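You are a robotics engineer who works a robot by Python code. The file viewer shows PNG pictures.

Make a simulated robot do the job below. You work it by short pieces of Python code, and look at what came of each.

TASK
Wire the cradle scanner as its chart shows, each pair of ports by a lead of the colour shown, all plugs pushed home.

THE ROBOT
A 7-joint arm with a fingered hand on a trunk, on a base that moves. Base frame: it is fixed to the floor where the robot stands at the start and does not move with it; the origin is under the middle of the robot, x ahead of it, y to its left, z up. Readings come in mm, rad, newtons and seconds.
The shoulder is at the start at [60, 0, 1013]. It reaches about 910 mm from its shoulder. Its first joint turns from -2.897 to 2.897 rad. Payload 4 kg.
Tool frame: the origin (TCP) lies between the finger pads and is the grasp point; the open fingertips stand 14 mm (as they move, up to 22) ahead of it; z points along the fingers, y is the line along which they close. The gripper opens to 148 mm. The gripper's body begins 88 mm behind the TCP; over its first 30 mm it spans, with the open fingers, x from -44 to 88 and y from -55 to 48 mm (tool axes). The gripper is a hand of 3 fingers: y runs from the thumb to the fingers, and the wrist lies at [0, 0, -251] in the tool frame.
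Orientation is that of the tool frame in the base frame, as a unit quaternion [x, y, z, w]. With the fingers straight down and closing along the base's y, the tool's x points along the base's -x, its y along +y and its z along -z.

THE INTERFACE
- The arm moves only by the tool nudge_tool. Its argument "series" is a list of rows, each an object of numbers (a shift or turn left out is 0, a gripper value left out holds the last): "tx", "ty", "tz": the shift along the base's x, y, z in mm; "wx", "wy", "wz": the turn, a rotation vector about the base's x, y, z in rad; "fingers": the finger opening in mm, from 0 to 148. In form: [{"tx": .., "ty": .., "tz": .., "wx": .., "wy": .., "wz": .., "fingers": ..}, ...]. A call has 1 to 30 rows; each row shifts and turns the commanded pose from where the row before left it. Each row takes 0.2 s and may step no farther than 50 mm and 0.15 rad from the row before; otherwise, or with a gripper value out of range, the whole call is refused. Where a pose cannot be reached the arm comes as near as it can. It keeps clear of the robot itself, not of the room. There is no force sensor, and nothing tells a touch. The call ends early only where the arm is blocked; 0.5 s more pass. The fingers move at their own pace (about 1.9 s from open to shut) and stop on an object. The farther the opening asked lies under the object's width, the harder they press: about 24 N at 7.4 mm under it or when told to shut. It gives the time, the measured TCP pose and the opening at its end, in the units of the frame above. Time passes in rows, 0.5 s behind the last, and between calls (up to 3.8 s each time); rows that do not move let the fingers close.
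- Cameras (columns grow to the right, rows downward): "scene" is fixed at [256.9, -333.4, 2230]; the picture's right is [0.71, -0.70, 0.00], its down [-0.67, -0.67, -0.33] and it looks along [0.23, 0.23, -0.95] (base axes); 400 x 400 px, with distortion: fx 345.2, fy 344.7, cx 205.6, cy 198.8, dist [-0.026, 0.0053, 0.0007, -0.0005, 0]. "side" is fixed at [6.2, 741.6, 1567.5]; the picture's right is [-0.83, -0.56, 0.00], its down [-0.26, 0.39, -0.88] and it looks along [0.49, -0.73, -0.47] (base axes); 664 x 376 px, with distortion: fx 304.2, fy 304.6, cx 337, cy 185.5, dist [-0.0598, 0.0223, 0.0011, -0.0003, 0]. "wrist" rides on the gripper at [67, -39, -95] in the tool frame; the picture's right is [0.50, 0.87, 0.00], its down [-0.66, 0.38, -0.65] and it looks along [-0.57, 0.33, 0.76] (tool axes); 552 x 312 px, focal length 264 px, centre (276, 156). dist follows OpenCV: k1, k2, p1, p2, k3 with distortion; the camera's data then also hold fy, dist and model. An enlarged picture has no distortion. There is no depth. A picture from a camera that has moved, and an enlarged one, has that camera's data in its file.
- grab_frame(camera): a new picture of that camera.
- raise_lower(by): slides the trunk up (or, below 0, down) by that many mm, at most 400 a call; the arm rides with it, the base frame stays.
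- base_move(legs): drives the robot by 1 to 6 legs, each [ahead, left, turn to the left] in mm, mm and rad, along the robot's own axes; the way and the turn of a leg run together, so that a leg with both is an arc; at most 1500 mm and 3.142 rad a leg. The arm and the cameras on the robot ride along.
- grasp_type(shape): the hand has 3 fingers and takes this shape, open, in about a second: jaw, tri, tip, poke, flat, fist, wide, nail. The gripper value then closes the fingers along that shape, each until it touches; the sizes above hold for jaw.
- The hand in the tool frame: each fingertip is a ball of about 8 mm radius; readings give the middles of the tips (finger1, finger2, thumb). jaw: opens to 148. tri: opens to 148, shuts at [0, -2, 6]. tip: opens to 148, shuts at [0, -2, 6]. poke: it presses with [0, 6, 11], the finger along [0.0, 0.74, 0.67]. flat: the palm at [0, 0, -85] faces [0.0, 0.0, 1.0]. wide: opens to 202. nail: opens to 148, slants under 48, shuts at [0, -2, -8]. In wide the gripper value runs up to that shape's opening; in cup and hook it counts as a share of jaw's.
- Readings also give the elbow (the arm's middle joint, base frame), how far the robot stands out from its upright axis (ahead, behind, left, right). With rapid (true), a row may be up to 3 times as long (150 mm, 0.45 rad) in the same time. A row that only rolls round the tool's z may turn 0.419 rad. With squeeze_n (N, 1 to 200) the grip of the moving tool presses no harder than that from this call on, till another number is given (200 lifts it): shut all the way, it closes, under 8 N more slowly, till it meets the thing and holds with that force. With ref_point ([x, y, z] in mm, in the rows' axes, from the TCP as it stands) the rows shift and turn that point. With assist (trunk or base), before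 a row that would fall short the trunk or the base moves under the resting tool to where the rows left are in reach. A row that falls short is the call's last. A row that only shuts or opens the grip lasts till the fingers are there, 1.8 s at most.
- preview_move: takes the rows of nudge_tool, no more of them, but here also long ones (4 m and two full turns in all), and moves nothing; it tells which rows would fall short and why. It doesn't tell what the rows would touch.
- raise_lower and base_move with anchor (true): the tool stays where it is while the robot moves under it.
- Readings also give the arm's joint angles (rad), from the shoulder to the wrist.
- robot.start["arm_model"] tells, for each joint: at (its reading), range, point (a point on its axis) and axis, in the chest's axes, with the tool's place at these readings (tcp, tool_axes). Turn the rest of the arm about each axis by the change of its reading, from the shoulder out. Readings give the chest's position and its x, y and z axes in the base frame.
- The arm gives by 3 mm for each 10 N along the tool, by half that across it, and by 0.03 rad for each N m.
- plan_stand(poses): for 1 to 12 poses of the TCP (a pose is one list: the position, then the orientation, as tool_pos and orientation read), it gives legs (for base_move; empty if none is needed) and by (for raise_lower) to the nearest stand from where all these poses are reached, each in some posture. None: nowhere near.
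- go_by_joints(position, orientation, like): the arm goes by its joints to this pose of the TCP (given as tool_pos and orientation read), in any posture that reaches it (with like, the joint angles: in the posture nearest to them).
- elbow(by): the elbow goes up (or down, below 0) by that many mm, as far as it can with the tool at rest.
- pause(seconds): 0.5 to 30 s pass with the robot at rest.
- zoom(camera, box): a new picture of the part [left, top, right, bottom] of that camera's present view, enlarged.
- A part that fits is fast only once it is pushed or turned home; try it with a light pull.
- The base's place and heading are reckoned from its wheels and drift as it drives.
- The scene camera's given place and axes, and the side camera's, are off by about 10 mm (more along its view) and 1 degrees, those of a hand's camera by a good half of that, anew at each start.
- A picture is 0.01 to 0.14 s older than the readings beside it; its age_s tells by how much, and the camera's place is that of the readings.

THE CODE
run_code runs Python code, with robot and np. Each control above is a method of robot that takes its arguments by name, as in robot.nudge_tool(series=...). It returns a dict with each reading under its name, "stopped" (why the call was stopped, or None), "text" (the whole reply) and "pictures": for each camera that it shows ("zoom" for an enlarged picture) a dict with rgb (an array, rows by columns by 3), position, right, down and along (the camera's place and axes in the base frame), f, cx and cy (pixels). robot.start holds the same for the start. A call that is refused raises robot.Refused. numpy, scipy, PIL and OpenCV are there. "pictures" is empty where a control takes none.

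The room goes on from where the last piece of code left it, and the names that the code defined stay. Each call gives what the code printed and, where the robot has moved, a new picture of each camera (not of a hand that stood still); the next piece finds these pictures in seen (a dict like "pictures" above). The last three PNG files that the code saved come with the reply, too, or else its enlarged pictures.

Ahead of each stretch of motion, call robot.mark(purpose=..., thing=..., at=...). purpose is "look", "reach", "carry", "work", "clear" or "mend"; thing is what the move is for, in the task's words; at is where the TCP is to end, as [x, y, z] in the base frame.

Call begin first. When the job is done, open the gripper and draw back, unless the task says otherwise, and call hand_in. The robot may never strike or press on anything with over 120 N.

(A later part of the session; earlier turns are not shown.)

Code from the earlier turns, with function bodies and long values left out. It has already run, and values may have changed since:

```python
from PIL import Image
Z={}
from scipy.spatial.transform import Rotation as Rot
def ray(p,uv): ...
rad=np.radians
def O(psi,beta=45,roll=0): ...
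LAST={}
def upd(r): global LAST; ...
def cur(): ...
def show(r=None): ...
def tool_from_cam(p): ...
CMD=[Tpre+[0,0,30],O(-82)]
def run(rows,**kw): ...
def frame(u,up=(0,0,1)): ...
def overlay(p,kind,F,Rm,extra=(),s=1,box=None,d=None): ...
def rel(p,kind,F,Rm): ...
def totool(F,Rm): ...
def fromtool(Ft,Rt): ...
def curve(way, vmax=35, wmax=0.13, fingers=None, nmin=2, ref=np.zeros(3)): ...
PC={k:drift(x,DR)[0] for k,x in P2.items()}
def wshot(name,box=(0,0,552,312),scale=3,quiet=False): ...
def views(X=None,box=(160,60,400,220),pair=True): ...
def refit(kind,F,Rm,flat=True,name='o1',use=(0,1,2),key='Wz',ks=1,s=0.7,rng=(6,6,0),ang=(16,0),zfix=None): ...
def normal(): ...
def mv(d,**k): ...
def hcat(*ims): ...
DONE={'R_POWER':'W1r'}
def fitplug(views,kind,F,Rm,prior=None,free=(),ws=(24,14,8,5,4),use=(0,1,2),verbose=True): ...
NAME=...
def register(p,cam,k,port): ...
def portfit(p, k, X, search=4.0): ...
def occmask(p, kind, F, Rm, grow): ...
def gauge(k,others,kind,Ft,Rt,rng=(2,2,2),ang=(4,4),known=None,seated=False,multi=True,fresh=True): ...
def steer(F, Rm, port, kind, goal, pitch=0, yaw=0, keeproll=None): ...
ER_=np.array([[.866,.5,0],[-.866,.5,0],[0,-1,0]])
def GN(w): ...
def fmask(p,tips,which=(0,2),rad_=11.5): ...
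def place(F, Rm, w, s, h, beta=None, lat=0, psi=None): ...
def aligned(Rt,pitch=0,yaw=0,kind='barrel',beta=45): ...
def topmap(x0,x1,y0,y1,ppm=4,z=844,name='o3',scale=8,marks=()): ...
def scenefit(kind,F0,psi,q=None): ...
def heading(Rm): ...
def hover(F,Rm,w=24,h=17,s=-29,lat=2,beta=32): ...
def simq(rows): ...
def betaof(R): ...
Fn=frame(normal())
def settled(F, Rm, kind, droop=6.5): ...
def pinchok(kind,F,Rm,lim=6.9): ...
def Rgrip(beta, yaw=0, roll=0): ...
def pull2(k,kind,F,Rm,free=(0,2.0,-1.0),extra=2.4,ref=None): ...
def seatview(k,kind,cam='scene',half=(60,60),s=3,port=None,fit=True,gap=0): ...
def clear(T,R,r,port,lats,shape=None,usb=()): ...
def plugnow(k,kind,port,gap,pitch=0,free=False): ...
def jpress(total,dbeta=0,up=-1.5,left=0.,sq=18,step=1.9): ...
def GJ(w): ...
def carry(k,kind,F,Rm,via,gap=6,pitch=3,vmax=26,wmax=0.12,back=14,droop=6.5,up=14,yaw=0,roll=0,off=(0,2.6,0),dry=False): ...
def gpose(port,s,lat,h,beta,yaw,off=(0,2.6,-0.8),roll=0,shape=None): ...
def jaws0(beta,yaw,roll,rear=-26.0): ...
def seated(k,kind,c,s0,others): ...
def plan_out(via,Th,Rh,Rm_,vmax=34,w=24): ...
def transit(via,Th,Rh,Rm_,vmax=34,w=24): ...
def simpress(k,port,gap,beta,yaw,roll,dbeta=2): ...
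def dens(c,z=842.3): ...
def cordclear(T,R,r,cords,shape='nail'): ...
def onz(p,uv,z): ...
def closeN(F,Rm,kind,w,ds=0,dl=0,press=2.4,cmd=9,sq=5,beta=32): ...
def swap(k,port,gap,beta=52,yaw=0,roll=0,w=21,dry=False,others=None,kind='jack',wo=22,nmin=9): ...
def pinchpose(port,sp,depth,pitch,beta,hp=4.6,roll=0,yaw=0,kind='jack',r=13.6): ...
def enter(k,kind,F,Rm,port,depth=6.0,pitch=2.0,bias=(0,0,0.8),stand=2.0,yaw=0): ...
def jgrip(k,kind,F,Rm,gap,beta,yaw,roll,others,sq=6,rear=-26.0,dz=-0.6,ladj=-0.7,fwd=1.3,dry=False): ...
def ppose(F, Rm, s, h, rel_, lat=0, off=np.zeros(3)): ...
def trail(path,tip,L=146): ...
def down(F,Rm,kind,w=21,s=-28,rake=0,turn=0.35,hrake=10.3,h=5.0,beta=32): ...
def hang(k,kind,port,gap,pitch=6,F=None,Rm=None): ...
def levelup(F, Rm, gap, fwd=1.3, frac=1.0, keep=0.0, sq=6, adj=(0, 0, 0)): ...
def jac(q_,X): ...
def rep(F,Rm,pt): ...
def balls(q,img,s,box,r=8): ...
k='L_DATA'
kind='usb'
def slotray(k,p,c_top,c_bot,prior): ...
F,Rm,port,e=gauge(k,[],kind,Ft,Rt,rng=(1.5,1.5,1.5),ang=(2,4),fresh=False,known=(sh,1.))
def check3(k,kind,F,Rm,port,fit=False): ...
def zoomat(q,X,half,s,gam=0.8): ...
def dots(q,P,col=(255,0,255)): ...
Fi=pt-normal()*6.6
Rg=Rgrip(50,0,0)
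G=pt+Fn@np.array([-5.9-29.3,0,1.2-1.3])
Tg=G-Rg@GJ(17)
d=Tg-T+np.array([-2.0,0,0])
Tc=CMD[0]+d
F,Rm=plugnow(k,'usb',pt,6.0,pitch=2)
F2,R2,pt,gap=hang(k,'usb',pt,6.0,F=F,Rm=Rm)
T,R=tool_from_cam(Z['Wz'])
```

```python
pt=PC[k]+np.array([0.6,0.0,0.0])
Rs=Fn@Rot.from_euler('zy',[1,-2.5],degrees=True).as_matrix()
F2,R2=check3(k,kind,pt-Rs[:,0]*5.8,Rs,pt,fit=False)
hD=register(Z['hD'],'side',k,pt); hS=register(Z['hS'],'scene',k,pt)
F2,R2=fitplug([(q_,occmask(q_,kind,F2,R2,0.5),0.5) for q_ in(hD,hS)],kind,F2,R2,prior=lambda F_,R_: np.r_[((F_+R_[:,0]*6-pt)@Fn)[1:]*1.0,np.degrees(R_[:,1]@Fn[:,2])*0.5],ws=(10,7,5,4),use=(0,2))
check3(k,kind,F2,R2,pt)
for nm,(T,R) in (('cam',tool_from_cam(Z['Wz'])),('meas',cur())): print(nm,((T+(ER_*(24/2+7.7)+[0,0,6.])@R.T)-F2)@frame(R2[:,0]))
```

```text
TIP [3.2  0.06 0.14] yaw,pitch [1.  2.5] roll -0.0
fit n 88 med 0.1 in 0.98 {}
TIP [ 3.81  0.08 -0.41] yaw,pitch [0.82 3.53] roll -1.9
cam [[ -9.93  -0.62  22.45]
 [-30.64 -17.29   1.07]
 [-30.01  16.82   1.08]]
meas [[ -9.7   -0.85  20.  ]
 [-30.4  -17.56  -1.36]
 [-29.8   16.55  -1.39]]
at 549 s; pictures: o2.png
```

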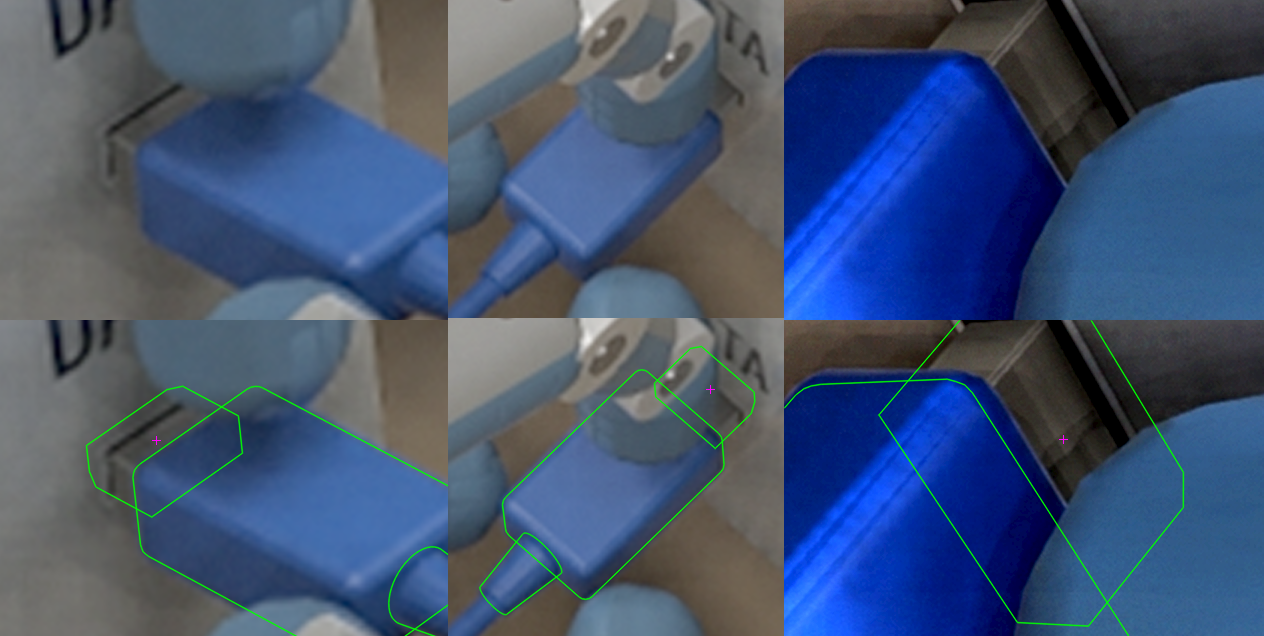

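```python
run([dict(fingers=10),mv((1.0,0.2,0.7)),mv((1.2,0.1,0.6))],squeeze_n=9)
jpress(8.8,up=-1.0,sq=17,step=2.0)
wshot('Wz',(160,60,400,220),6)
F,Rm=plugnow(k,'usb',pt,0.3,pitch=0)
Image.fromarray(hcat(seatview(k,'usb','side',half=(60,45),s=3.5),seatview(k,'usb','scene',half=(53,53),s=3))).save('o3.png')
```

```text
cmd [736.79  92.76 891.2 ] meas-cmd [-4.09  6.24 -0.8 ] [ 0.14  0.06 -0.15]
cmd [745.59  92.62 890.2 ] meas-cmd [-5.09  7.98  1.1 ] [ 0.08  0.02 -0.29]
t 551.6 pos [740.5, 100.6, 891.3] w 18.7 tips [[4.3, 2.3, 0.2], [-13.6, 9.0, 5.0], [0.2, -15.7, 5.3]] q [-18.  32.  24.  90. 105. -40. -31.] elbow [332.5, -106.2, 1176.5] base [80.2, -182.9, -0.001] chest [80.4, -182.1, 910.7]
camTCP-cmd [-4.63  6.95  1.67] [ 0.04  0.15 -0.26]
fit n 77 med 0.65 in 0.78 {}
face [ 1.25 -0.24 -1.82] yaw,pitch [1.46 1.41]
[[-24.21   1.49  17.69]
 [-29.12 -13.12   5.42]
 [-28.31  15.15   4.92]]
fit n 14 med 0.46 in 1.0 {}
L_DATA side face [-0.09  0.06 -0.06] yaw,pitch [-2.57 -2.02]
fit n 44 med 0.06 in 1.0 {}
L_DATA scene face [-0.14 -0.01 -0.01] yaw,pitch [-2.08 -0.5 ]
at 552 s; pictures: scene, wrist, side, o1.png, o3.png
```

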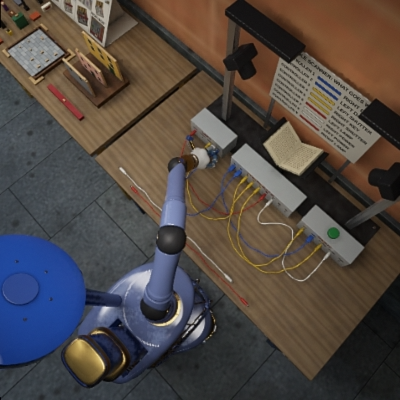

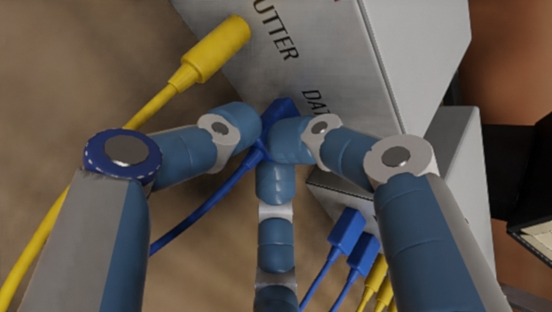

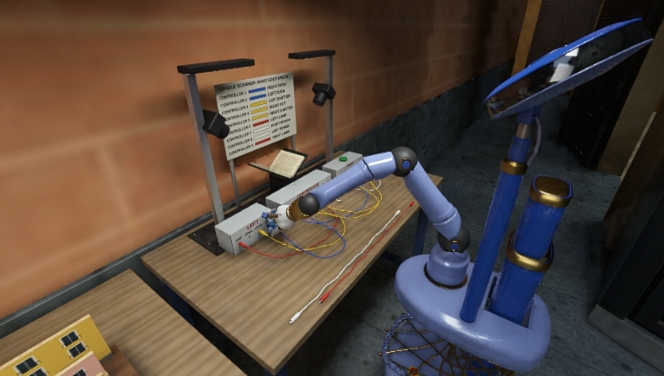

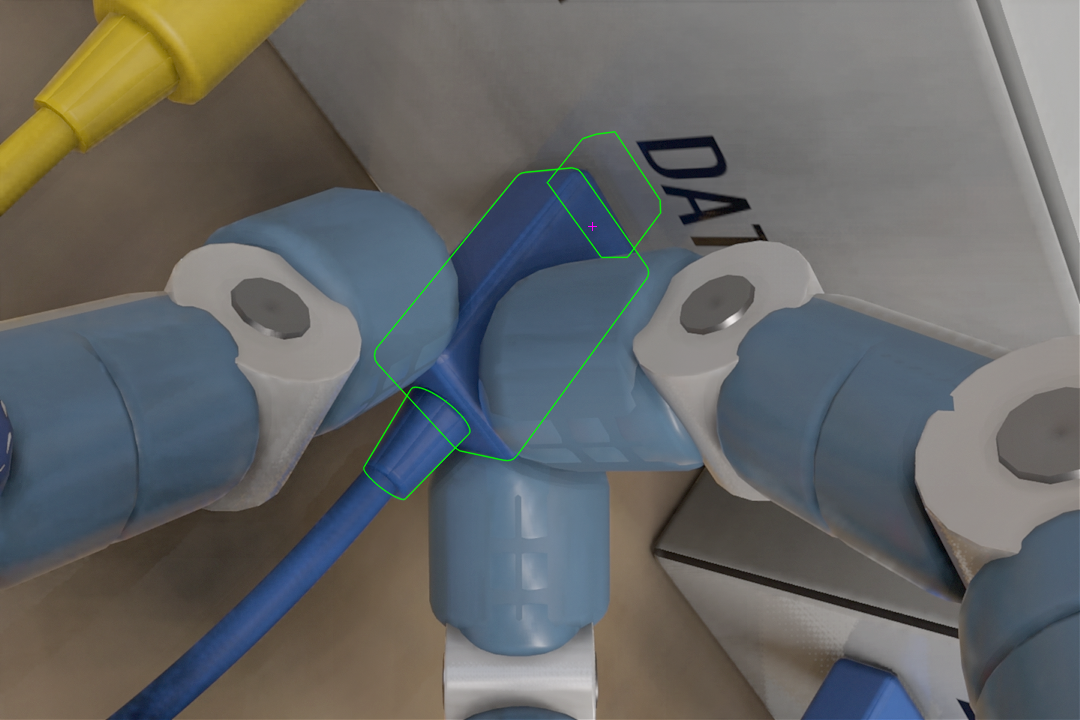

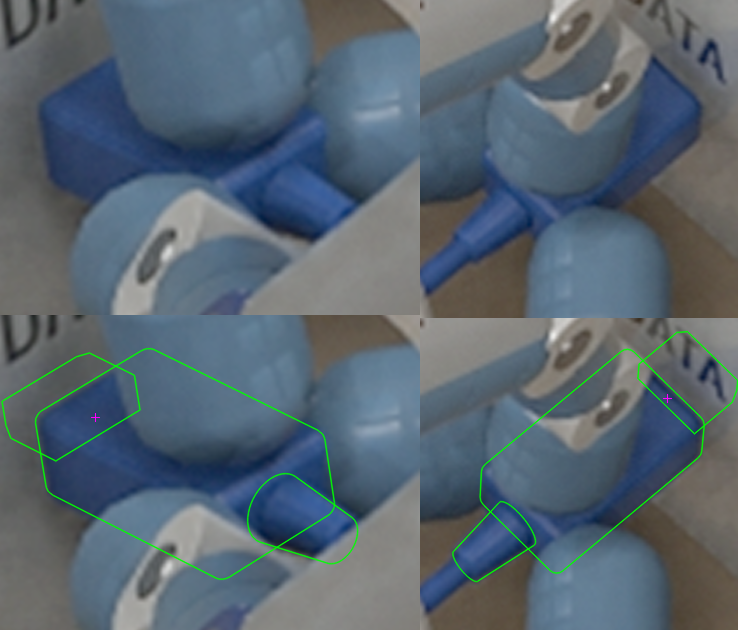

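```python
F1,R1=pull2(k,'usb',F,Rm,free=(-0.5,7.0,0.6),extra=2.8)
Image.fromarray(hcat(seatview(k,'usb','side',half=(60,45),s=3.5),seatview(k,'usb','scene',half=(53,53),s=3))).save('o1.png')
_=topmap(350,790,-120,430,2.0)
```

```text
cmd [738.32  93.12 890.99] meas-cmd [ 0.58  5.88 -0.09] [ 0.11 -0.08 -0.28]
t 552.5 pos [738.9, 99.0, 890.9] w 18.3 tips [[3.7, 2.5, 1.5], [-13.6, 9.0, 5.0], [0.2, -15.7, 5.3]] q [-18.  32.  24.  91. 104. -39. -30.] elbow [333.2, -103.6, 1179.2] base [80.4, -182.9, -0.003] chest [81.9, -180.8, 910.9]
camTCP-cmd [0.41 5.44 0.53] [ 0.11 -0.12 -0.41]
fit n 42 med 0.33 in 0.98 {}
L_DATA side face [-0.18  0.14 -0.13] yaw,pitch [-2.44 -0.74]
fit n 38 med 0.07 in 0.97 {}
L_DATA scene face [-0.51 -0.15 -0.06] yaw,pitch [-1.34 -0.97]
at 553 s; pictures: scene, wrist, side, o2.png, o1.png, o3.png
```

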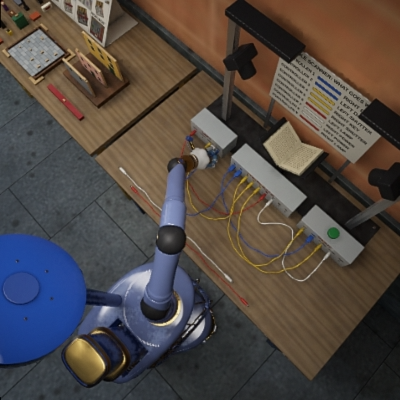

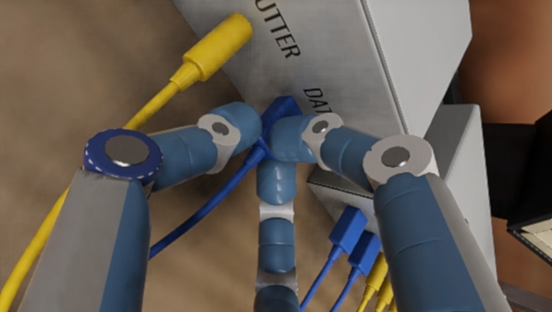

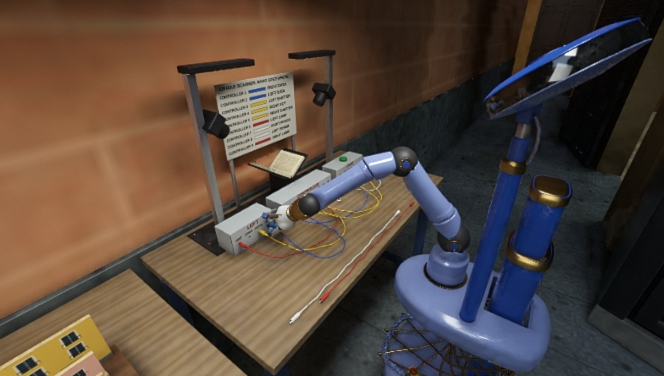

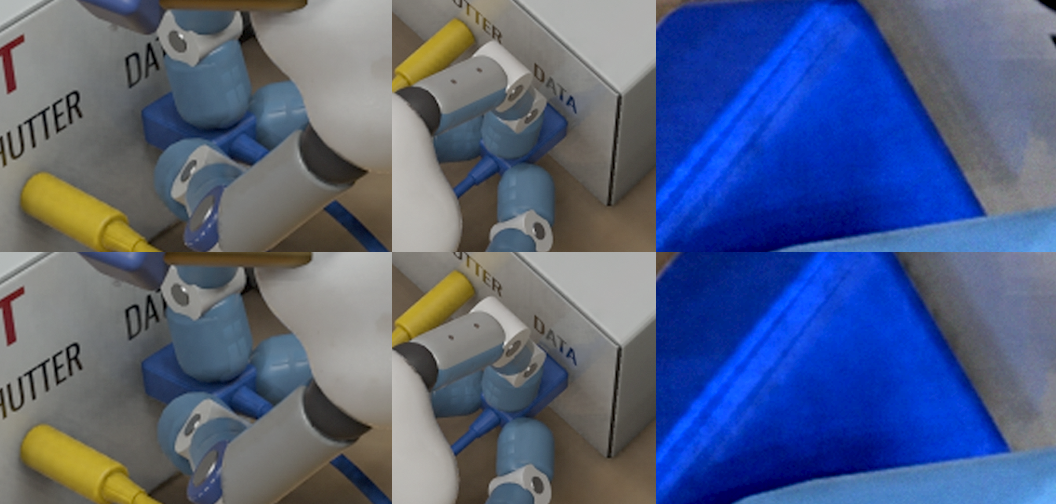

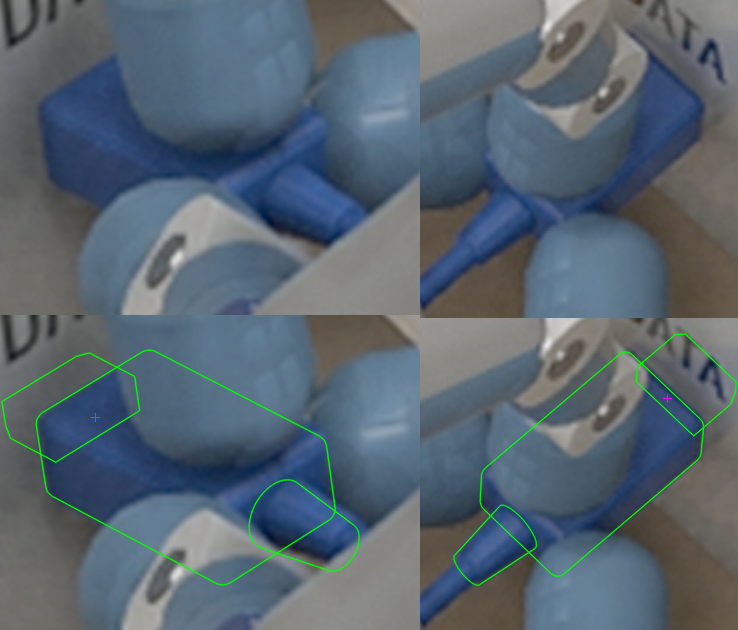

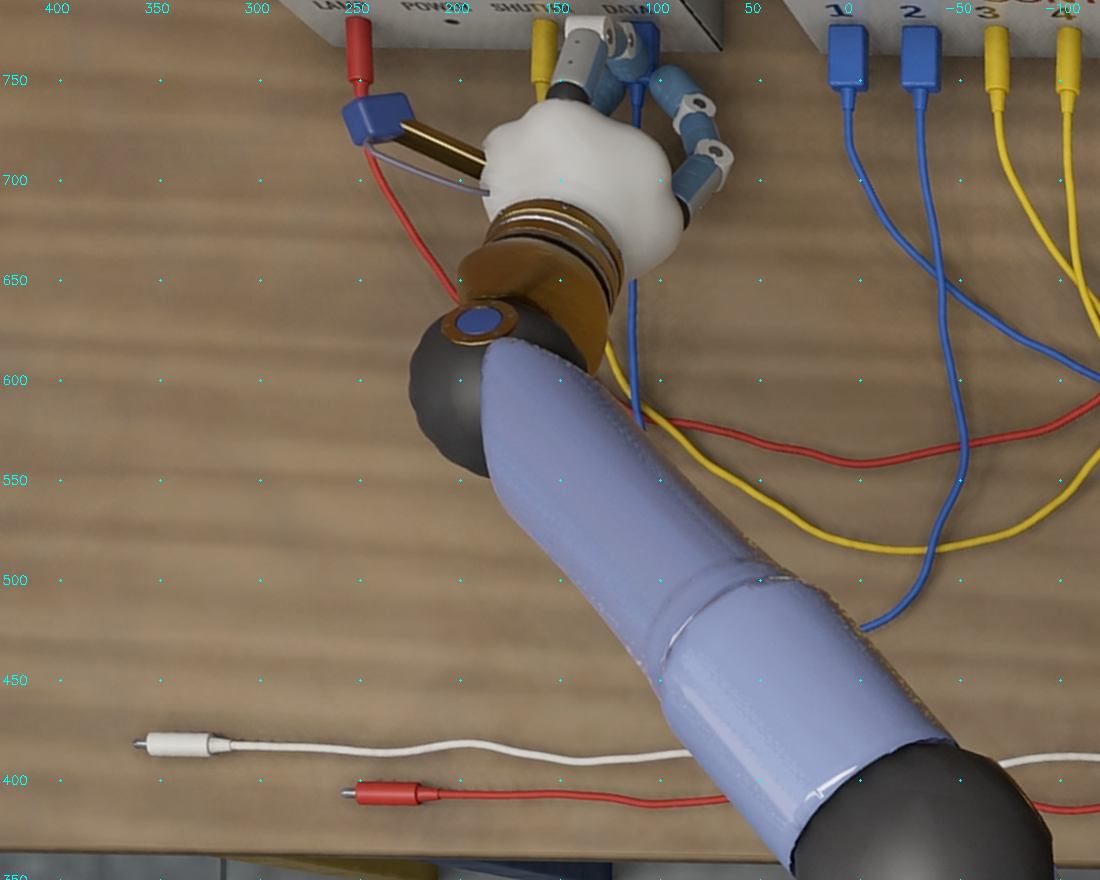

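```python
DONE['L_DATA']='B2l'
Fs,Rs=scenefit('barrel',np.array([418,354.]),89)
```

```text
fit n 63 med 0.59 in 0.98 {}
F [418.03 354.28 845.59] psi 88.9
at 553 s; pictures: none, as the robot has not moved
```

```python
T0,R0=CMD[0].copy(),CMD[1].copy(); zt=R0[:,2]
T1=np.array([680,112,938.]); R1=O(10,42)
robot.mark(purpose='clear',thing='blue lead plug in '+NAME[k],at=T1.tolist())
run([dict(fingers=23)]+curve([(T0-zt*20+[0,0,3],R0),(T1,R1)],vmax=24,wmax=0.1))
k='L_POWER'; kind='barrel'; THING='white lead plug'
Th,Rh=hover(Fs,Rs,w=22,lat=0,h=17,s=-30); Th=Th-np.array([-1.5+2,8.5,-0.3])*[-1,1,1]*[1,1,1]
Th=hover(Fs,Rs,w=22,lat=0,h=17,s=-30)[0]+np.array([2.5,-9,0])
robot.mark(purpose='reach',thing='white lead plug',at=Th.tolist())
upd(robot.grasp_type(shape='nail'))
rows=transit([((545,235,925),O(55,36))],Th,Rh,Rs,vmax=34,w=22); q=simq(rows); print(len(rows),q[::3].round(0),np.abs(np.diff(q,axis=0)).max()); t=robot.preview_move(series=rows)['text']; print(t)
if 'every row' in t and q[:,4].max()<164 and np.abs(q[:,6]).max()<170:
    run(rows); show(); wshot('Wz',(160,60,400,220),6)
    F,Rm=refit(kind,Fs+[2,0,0],Rs,rng=(4,4,0),ang=(4,0),zfix=846.0)
    for cam in('scene','side'): _=seatview('L_DATA','usb',cam)
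```

```text
cmd [680. 112. 938.] meas-cmd [-0.9  5.7 -1.6] [-0.04  0.09  0.08]
13 [[  -6.   22.   38.   95.  128.  -38.  -62.]
 [   1.   22.   51.   99.  139.  -34.  -85.]
 [   5.   27.   64.   99.  145.  -36. -105.]
 [  -1.   33.   70.   99.  144.  -38. -115.]
 [  -7.   42.   70.   97.  140.  -39. -124.]] 7.728867672989537
every row is in reach
fingertips at the last pose, as now bent (base frame): [[421.0, 408.0, 897.0], [490.0, 302.0, 832.0], [348.0, 305.0, 832.0]]
cmd [420.2  327.65 860.65] meas-cmd [2.3  6.55 0.55] [-0.01  0.25 -0.14]
t 559.3 pos [422.5, 334.2, 861.2] w 22.3 tips [[15.9, 9.6, -8.7], [-16.8, 9.5, -8.7], [-0.7, -18.6, -7.6]] q [  -9.   43.   69.   95.  140.  -40. -123.] elbow [374.3, -109.6, 1148.1] base [80.3, -182.9, -0.001] chest [81.8, -180.6, 911.2]
camTCP-cmd [2.13 6.75 1.13] [-0.22  0.05 -0.21]
fit n 129 med 0.06 in 0.84 {}
F [422.02 356.08 845.86] u [ 0.02  1.   -0.  ] psi 88.9
[[-10.49  -1.13  33.09]
 [-34.66 -17.29  18.12]
 [-34.05  15.09  17.16]]
fit n 77 med 0.47 in 1.0 {}
L_DATA scene face [-0.51  0.23  0.1 ] yaw,pitch [-0.95  0.02]
fit n 75 med 0.17 in 1.0 {}
L_DATA side face [-0.66  0.27 -0.2 ] yaw,pitch [-1.98  1.14]
at 559 s; pictures: scene, wrist, side, o1.png
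```

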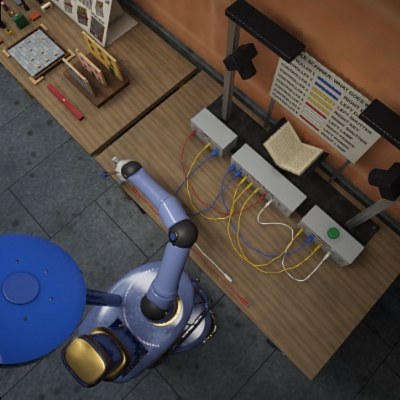

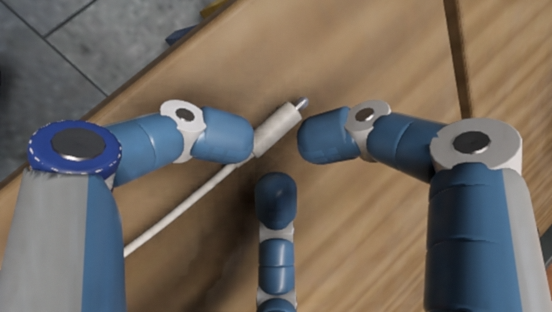

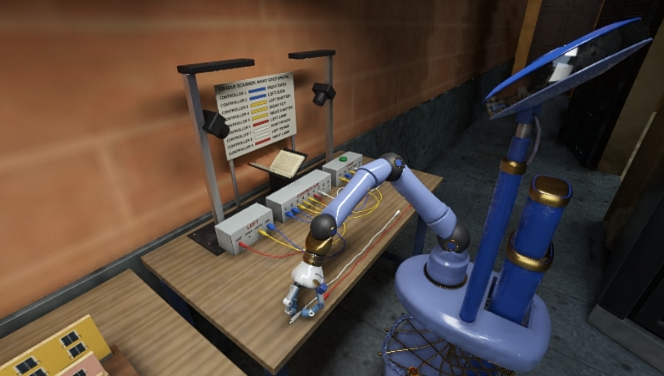

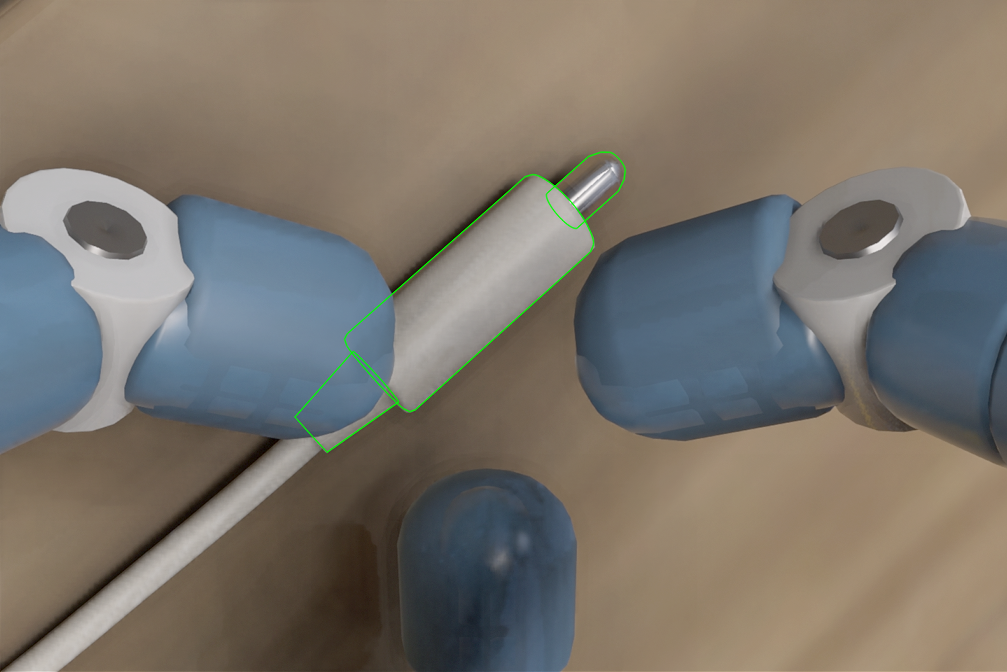

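```python
robot.mark(purpose='reach',thing='white lead plug',at=place(F,Rm,21,-28,5,beta=32)[0].tolist())
F,Rm=down(F,Rm,kind,w=22,s=-28.5)
```

```text
cmd [419.59 333.2  847.8 ] meas-cmd [ 0.51  8.   -1.4 ] [-0.22  0.16  0.13]
t 560.5 pos [420.1, 341.2, 846.4] w 22.2 tips [[15.9, 9.6, -8.7], [-15.8, 9.9, -7.7], [-0.7, -18.6, -7.6]] q [ -10.   45.   68.   95.  138.  -39. -123.] elbow [376.8, -103.4, 1140.3] base [80.3, -182.9, -0.001] chest [81.6, -180.7, 911.2]
camTCP-cmd [0.95 7.22 0.84] [-0.32  0.07  0.01]
fit n 147 med 0.06 in 0.91 {}
F [421.57 355.22 846.09] u [0.02 1.   0.  ] psi 88.8
[[ -3.64   0.41  19.74]
 [-26.2  -15.84   4.48]
 [-27.35  16.38   3.79]]
at 560 s; pictures: scene, wrist, side, o1.png
```

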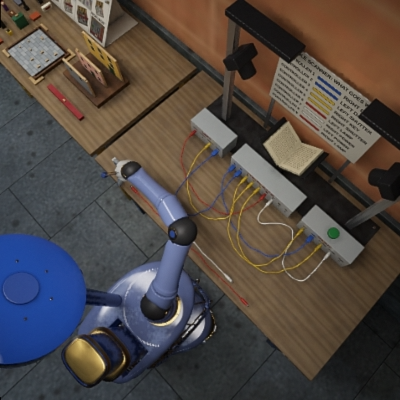

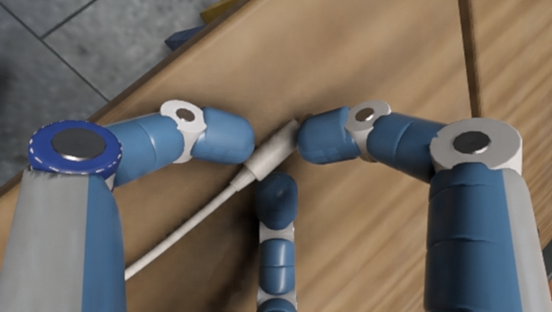

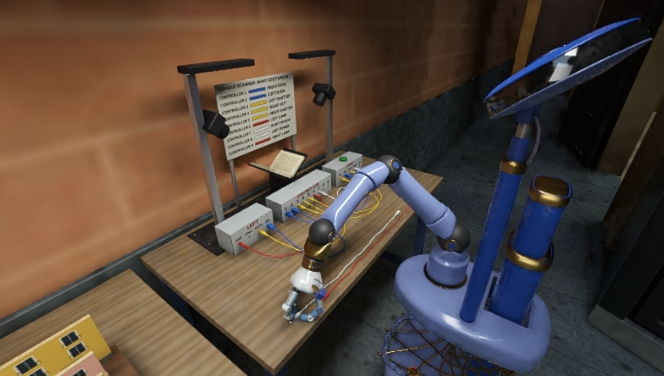

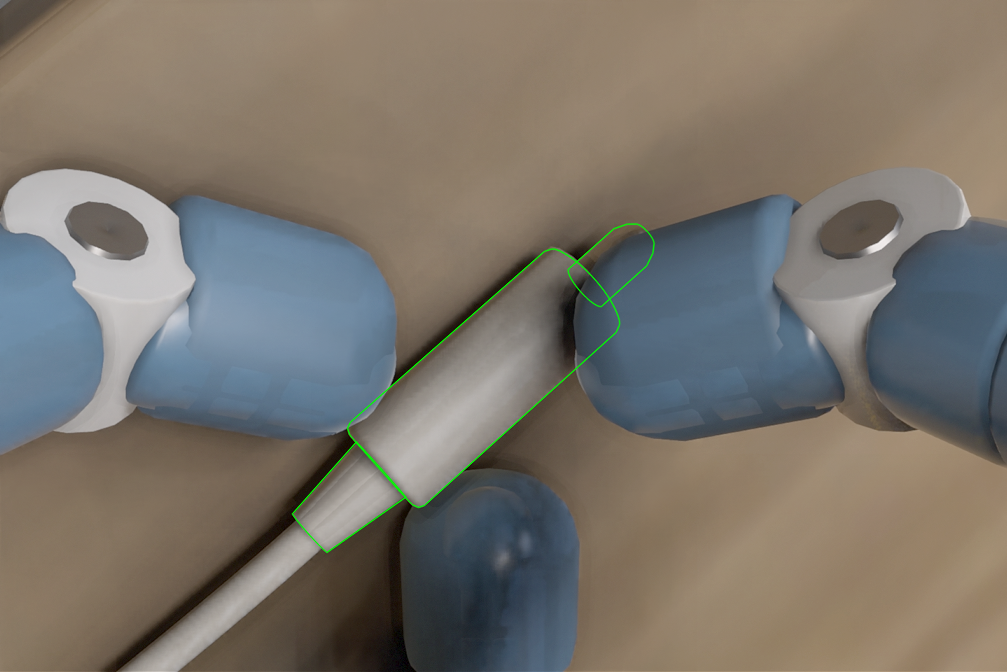

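```python
F,Rm=closeN(F,Rm,kind,22,ds=-2.4,dl=-0.2,press=1.6); pinchok(kind,F,Rm)
```

```text
cmd [419.74 330.79 845.2 ] meas-cmd [-1.24  6.41  0.7 ] [-0.33  0.24  0.05]
t 562.0 pos [418.5, 337.2, 845.9] w 13.0 tips [[9.6, 5.9, -10.6], [-11.0, 6.8, -8.6], [0.3, -13.7, -9.0]] q [ -10.   45.   68.   95.  138.  -39. -123.] elbow [377.5, -106.4, 1139.8] base [80.3, -182.9, -0.001] chest [81.7, -181.0, 911.2]
camTCP-cmd [-0.64  6.58  0.77] [-0.51 -0.   -0.07]
fit n 113 med 1.27 in 0.56 {}
F [423.99 355.54 842.72] u [ 0.04  1.   -0.  ] psi 87.8
[[-14.34   3.98  18.18]
 [-27.82  -7.42   7.34]
 [-28.95  15.96   7.41]]
pinch ok False
at 562 s; pictures: scene, wrist, side, o1.png
```

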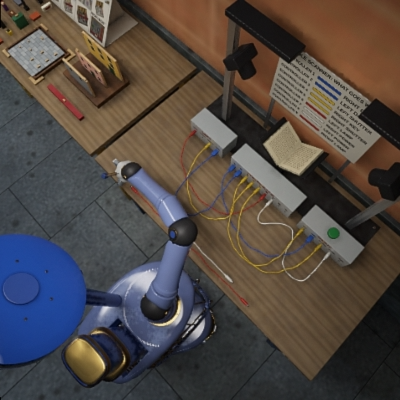

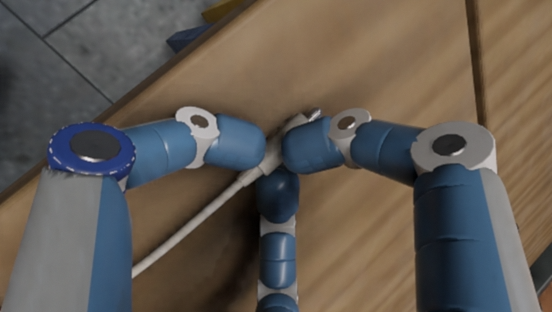

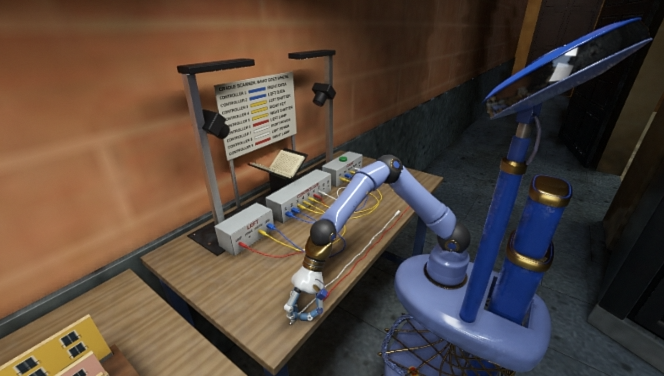

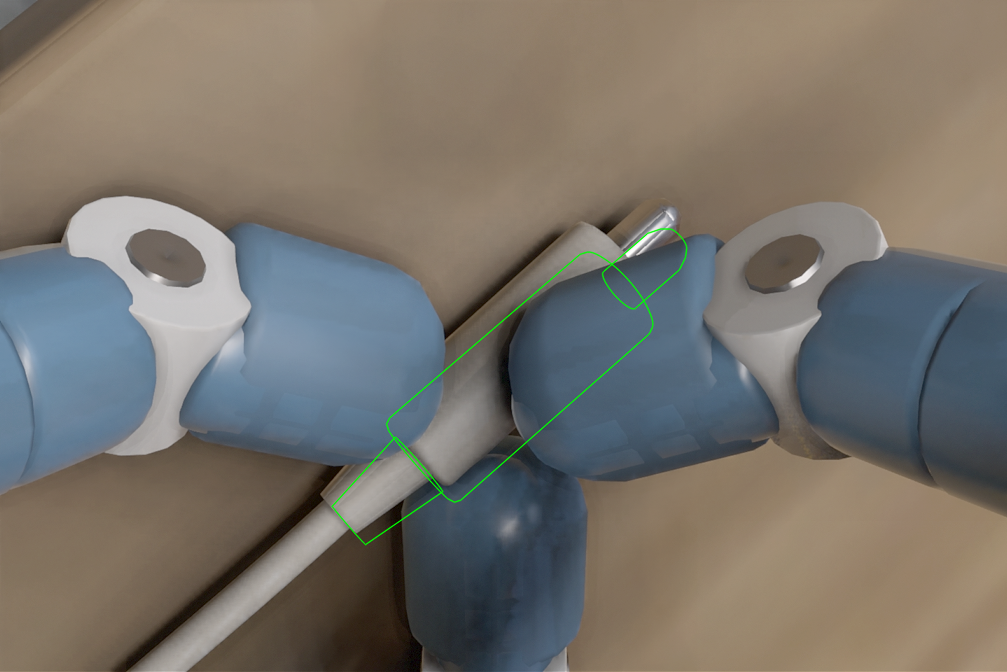

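```python
F,Rm=refit(kind,np.array([420.5,355.5,846.0]),frame(np.array([0.01,1,0])),rng=(3,3,0),ang=(4,0),zfix=846.0); pinchok(kind,F,Rm)
via=[((450,365,885),O(78,35)),((570,310,905),O(42,37)),((680,205,902),O(6,38))]
rows=carry(k,kind,F,Rm,via,gap=5,pitch=3,droop=1.5,up=10,roll=0,off=(-0.5,6.3,-1.2),dry=True)
Ft,Rt=settled(F,Rm,kind,1.5); Rg=aligned(Rt,3,0,kind); tip_t=Ft+Rt[:,0]*9
for roll in (0,10,20,-10):
    R_=Rot.from_rotvec(-normal()*rad(roll)).as_matrix()@Rg
    print(roll,[clear(PC[k]+normal()*dp-R_@tip_t,R_,r_,PC[k],[45.5,-45.5],'nail') for dp,r_ in((3.8,13.5),(3.8,17))])
```

```text
fit n 125 med 0.82 in 0.72 {}
F [417.45 355.85 845.45] u [-0.03  1.   -0.  ] psi 92.0
[[-14.53  -1.5   15.45]
 [-28.82 -11.87   4.61]
 [-28.23  11.53   4.69]]
pinch ok False
19 rows; beta 36.2 q [[-21.0, 29.0, 41.0, 91.0, 131.0, -38.0, -72.0], [-28.0, 46.0, 25.0, 61.0, 128.0, -58.0, -53.0]] max step 8.0
0 [{45.5: (3.4, -0.3), -45.5: (5.8, 0.8), 'table': 32.5, 'panel': -5.3}, {45.5: (1.7, -2.7), -45.5: (4.8, -1.6), 'table': 31.4, 'panel': -8.0}]
10 [{45.5: (3.6, -6.2), -45.5: (7.7, 5.3), 'table': 27.3, 'panel': -5.3}, {45.5: (2.7, -8.1), -45.5: (6.5, 2.4), 'table': 25.7, 'panel': -8.0}]
20 [{45.5: (5.7, -10.0), -45.5: (11.3, 9.6), 'table': 21.8, 'panel': -5.3}, {45.5: (6.1, -8.3), -45.5: (10.1, 7.4), 'table': 19.8, 'panel': -8.0}]
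-10 [{45.5: (5.7, 4.7), -45.5: (6.0, -4.6), 'table': 27.3, 'panel': -5.3}, {45.5: (3.8, 1.8), -45.5: (5.6, -6.6), 'table': 25.8, 'panel': -8.0}]
at 562 s; pictures: scene, wrist, side, o1.png
```

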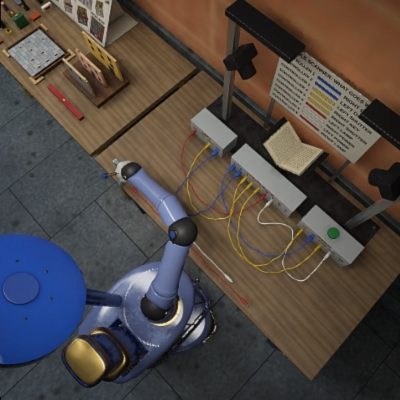

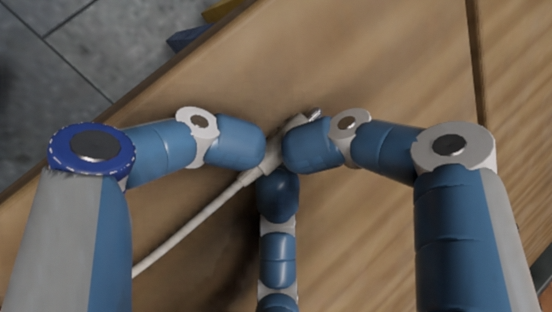

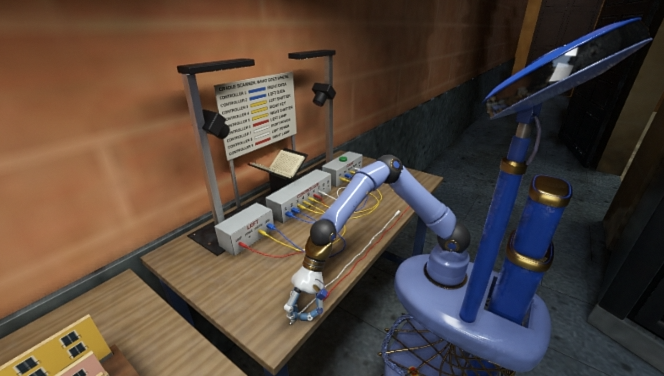

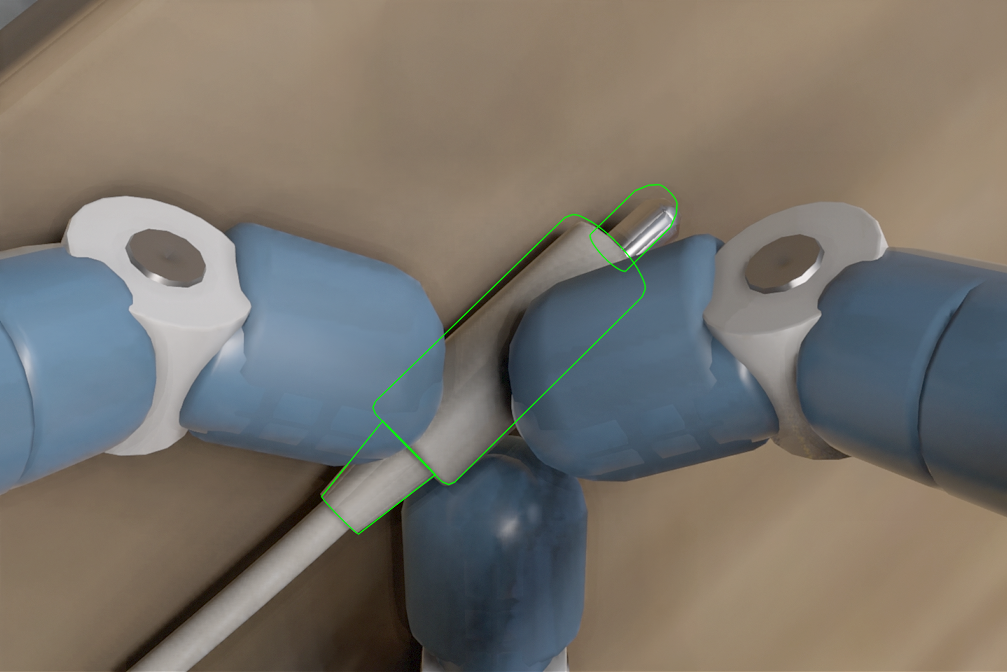

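```python
p=Z['Wz']; m=fmask(p,LAST['fingertips'])
Rm=frame(np.array([0.02,1,0])); F=np.array([418.9,355.7,846.0])
F,Rm=fitplug([(p,m,1)],kind,F,Rm,prior=lambda F,R:[R[2,0]*300,(F[2]-846.0)*6],ws=(6,4,4)); print(F,heading(Rm)); print(rel(p,kind,F,Rm))
Image.fromarray(overlay(p,kind,F,Rm,box=(400,200,1100,850),s=1.2)).save('o1.png')
```

```text
fit n 123 med 0.46 in 0.8 {}
[418.62 355.83 845.78] 89.58934314405957
[[-14.44  -0.94  15.13]
 [-28.29 -11.9    4.3 ]
 [-28.68  11.51   4.37]]
at 562 s; pictures: o1.png
```

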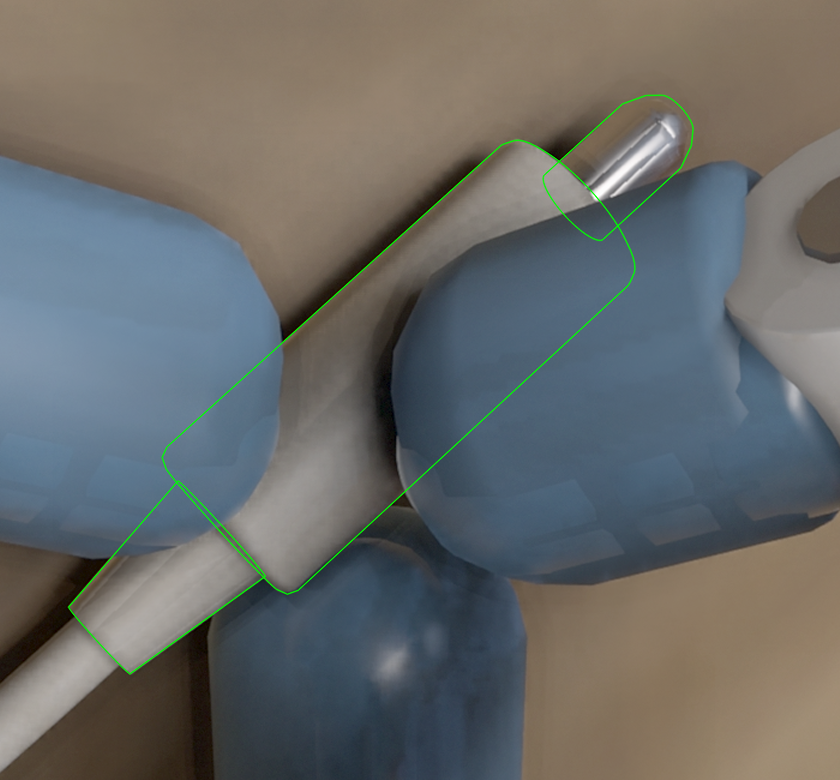

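```python
via=[((435,362,900),O(82,34)),((540,310,955),O(45,36)),((665,215,935),O(6,37))]
rows=carry(k,kind,F,Rm,via,gap=5.5,pitch=3,droop=1.5,up=12,roll=0,off=(-0.5,6.8,-1.5),vmax=24,wmax=0.11,dry=True)
print(np.round([[w.get('tx',0),w.get('ty',0),w.get('tz',0)] for w in rows]).tolist())
Ft,Rt=carry(k,kind,F,Rm,via,gap=5.5,pitch=3,droop=1.5,up=12,roll=0,off=(-0.5,6.8,-1.5),vmax=24,wmax=0.11)
F,Rm,port,e=gauge(k,[],kind,Ft,Rt,rng=(3,3,3),ang=(10,10),known=(np.array([0.5,0,0]),1.5))
```

```text
22 rows; beta 36.2 q [[-18.0, 25.0, 46.0, 88.0, 134.0, -47.0, -72.0], [-24.0, 46.0, 30.0, 63.0, 125.0, -58.0, -54.0]] max step 6.2
[[0.0, 0.0, 3.0], [-0.0, 0.0, 9.0], [4.0, 2.0, 24.0], [9.0, 2.0, 19.0], [10.0, -2.0, 14.0], [13.0, -6.0, 13.0], [16.0, -8.0, 11.0], [17.0, -10.0, 9.0], [17.0, -10.0, 6.0], [17.0, -9.0, 2.0], [16.0, -11.0, -1.0], [17.0, -13.0, -2.0], [17.0, -14.0, -3.0], [18.0, -14.0, -4.0], [18.0, -13.0, -4.0], [18.0, -10.0, -5.0], [19.0, -8.0, -6.0], [18.0, -9.0, -12.0], [18.0, -8.0, -15.0], [19.0, -6.0, -14.0], [21.0, -2.0, -8.0], [12.0, -0.0, -2.0]]
22 rows; beta 36.2 q [[-18.0, 25.0, 46.0, 88.0, 134.0, -47.0, -72.0], [-24.0, 46.0, 30.0, 63.0, 125.0, -58.0, -54.0]] max step 6.2
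cmd [734.49 182.81 880.65] meas-cmd [ 0.51  6.19 -0.65] [-0.07  0.02 -0.04]
t 566.8 pos [735.0, 189.0, 880.0] w 13.0 tips [[10.3, 5.8, -10.3], [-11.0, 6.8, -8.6], [0.3, -13.7, -9.0]] q [-25.  47.  30.  61. 125. -58. -54.] elbow [374.6, -53.1, 1121.8] base [80.3, -182.9, -0.001] chest [83.2, -181.6, 912.2]
camTCP-cmd [ 1.08  6.8  -0.35] [-0.14 -0.05 -0.24]
   L_POWER q 1.0 grow 0.08 on z [1.52 1.64 0.  ] 
fit n 124 med 0.45 in 0.81 {}
wrist TIP (in,left,up) [-7.17 -1.35  0.24] yaw,pitch [0.31 2.06] roll 0.1
fit n 167 med 0.48 in 0.89 {}
three TIP (in,left,up) [-7.19 -1.53 -0.  ] yaw,pitch [-0.35  1.15] roll 0.1
shift [ 1.65  1.46 -0.24] in tool [13.3   5.85 11.22] [0.71 0.4  0.58]
[[-14.53  -1.34  16.09]
 [-28.32 -12.76   4.39]
 [-28.76  10.65   4.43]]
at 567 s; pictures: scene, wrist, side, o2.png, o1.png
```

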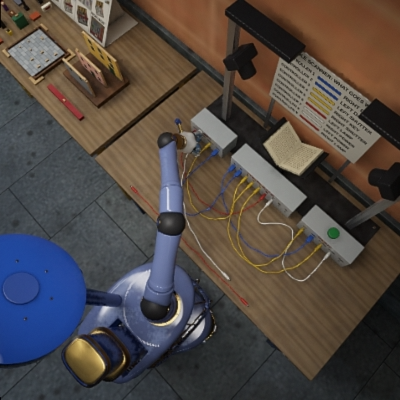

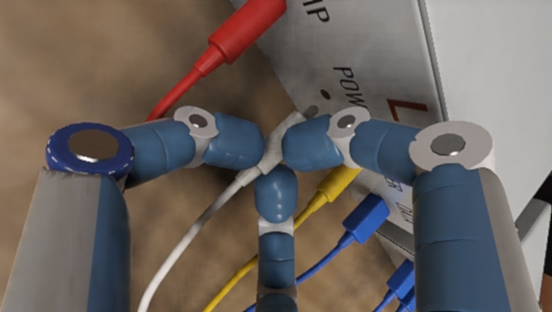

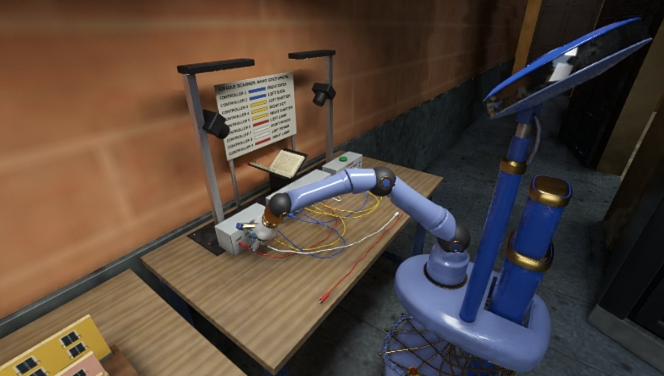

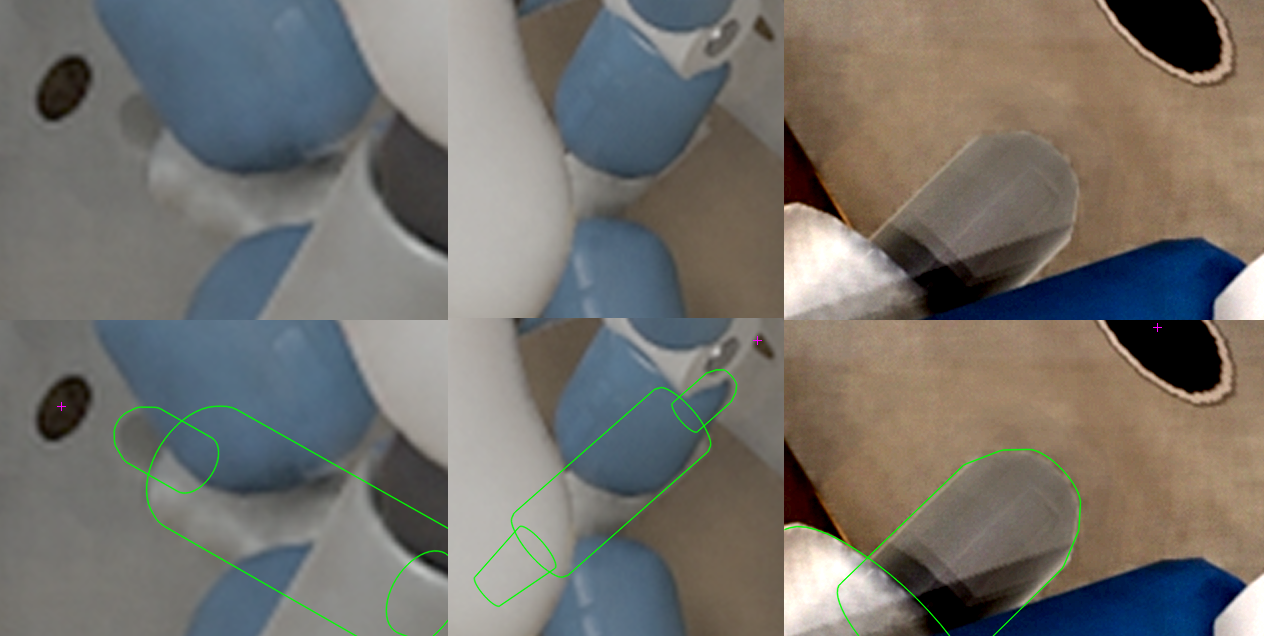

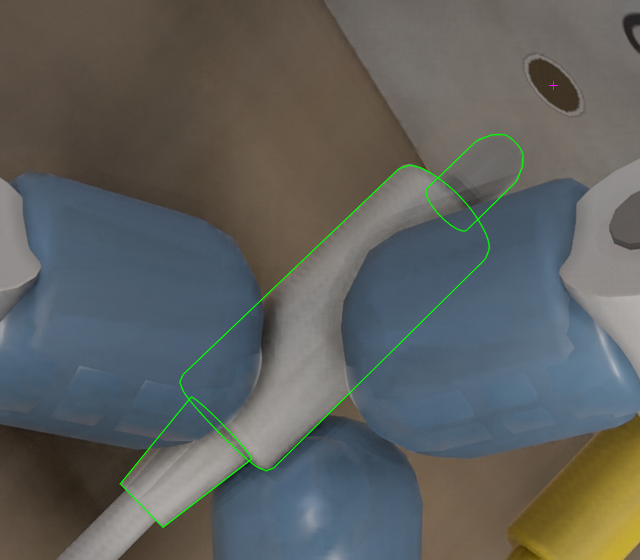

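```python
Ft,Rt=totool(F,Rm)
P_,R_,tip_t=steer(F,Rm,port,kind,(-1.7,0.1,0.1),pitch=3.2,yaw=0)
robot.mark(purpose='carry',thing=THING+' to '+NAME[k],at=(P_-R_@tip_t).tolist())
run(curve([(P_-normal()*2.2,R_),(P_,R_)],vmax=3.5,wmax=0.05,ref=tip_t)); show(); print('beta',betaof(CMD[1]))
views(X=PC[k]-normal()*15,pair=False); p=Z['Wz']; Fa,Ra=fromtool(Ft,Rt)
b_,q_,gr=portfit(p,k,port); print(q_,gr); o,d=ray(p,b_); port2=o+d*((port-o)@d); print(port2-PC[k])
F,Rm=check3(k,kind,Fa,Ra,port2)
```

```text
cmd [740.01 184.18 879.78] meas-cmd [-0.21  8.52 -0.48] [-0.    0.1  -0.07]
t 567.6 pos [739.8, 192.7, 879.3] w 11.9 tips [[10.3, 5.8, -10.3], [-9.9, 7.5, -8.3], [0.3, -13.7, -9.0]] q [-26.  47.  29.  62. 123. -57. -52.] elbow [372.5, -50.1, 1118.9] base [80.3, -182.9, -0.001] chest [83.2, -181.6, 912.1]
beta 38.261696125974275
camTCP-cmd [-1.48  7.5  -0.64] [-0.14  0.18  0.02]
1.0 0.010722282470848296
[ 0.23  0.83 -0.64]
TIP [-2.86  1.56  0.1 ] yaw,pitch [0.27 2.97] roll 0.1
at 568 s; pictures: scene, wrist, side, o2.png
```

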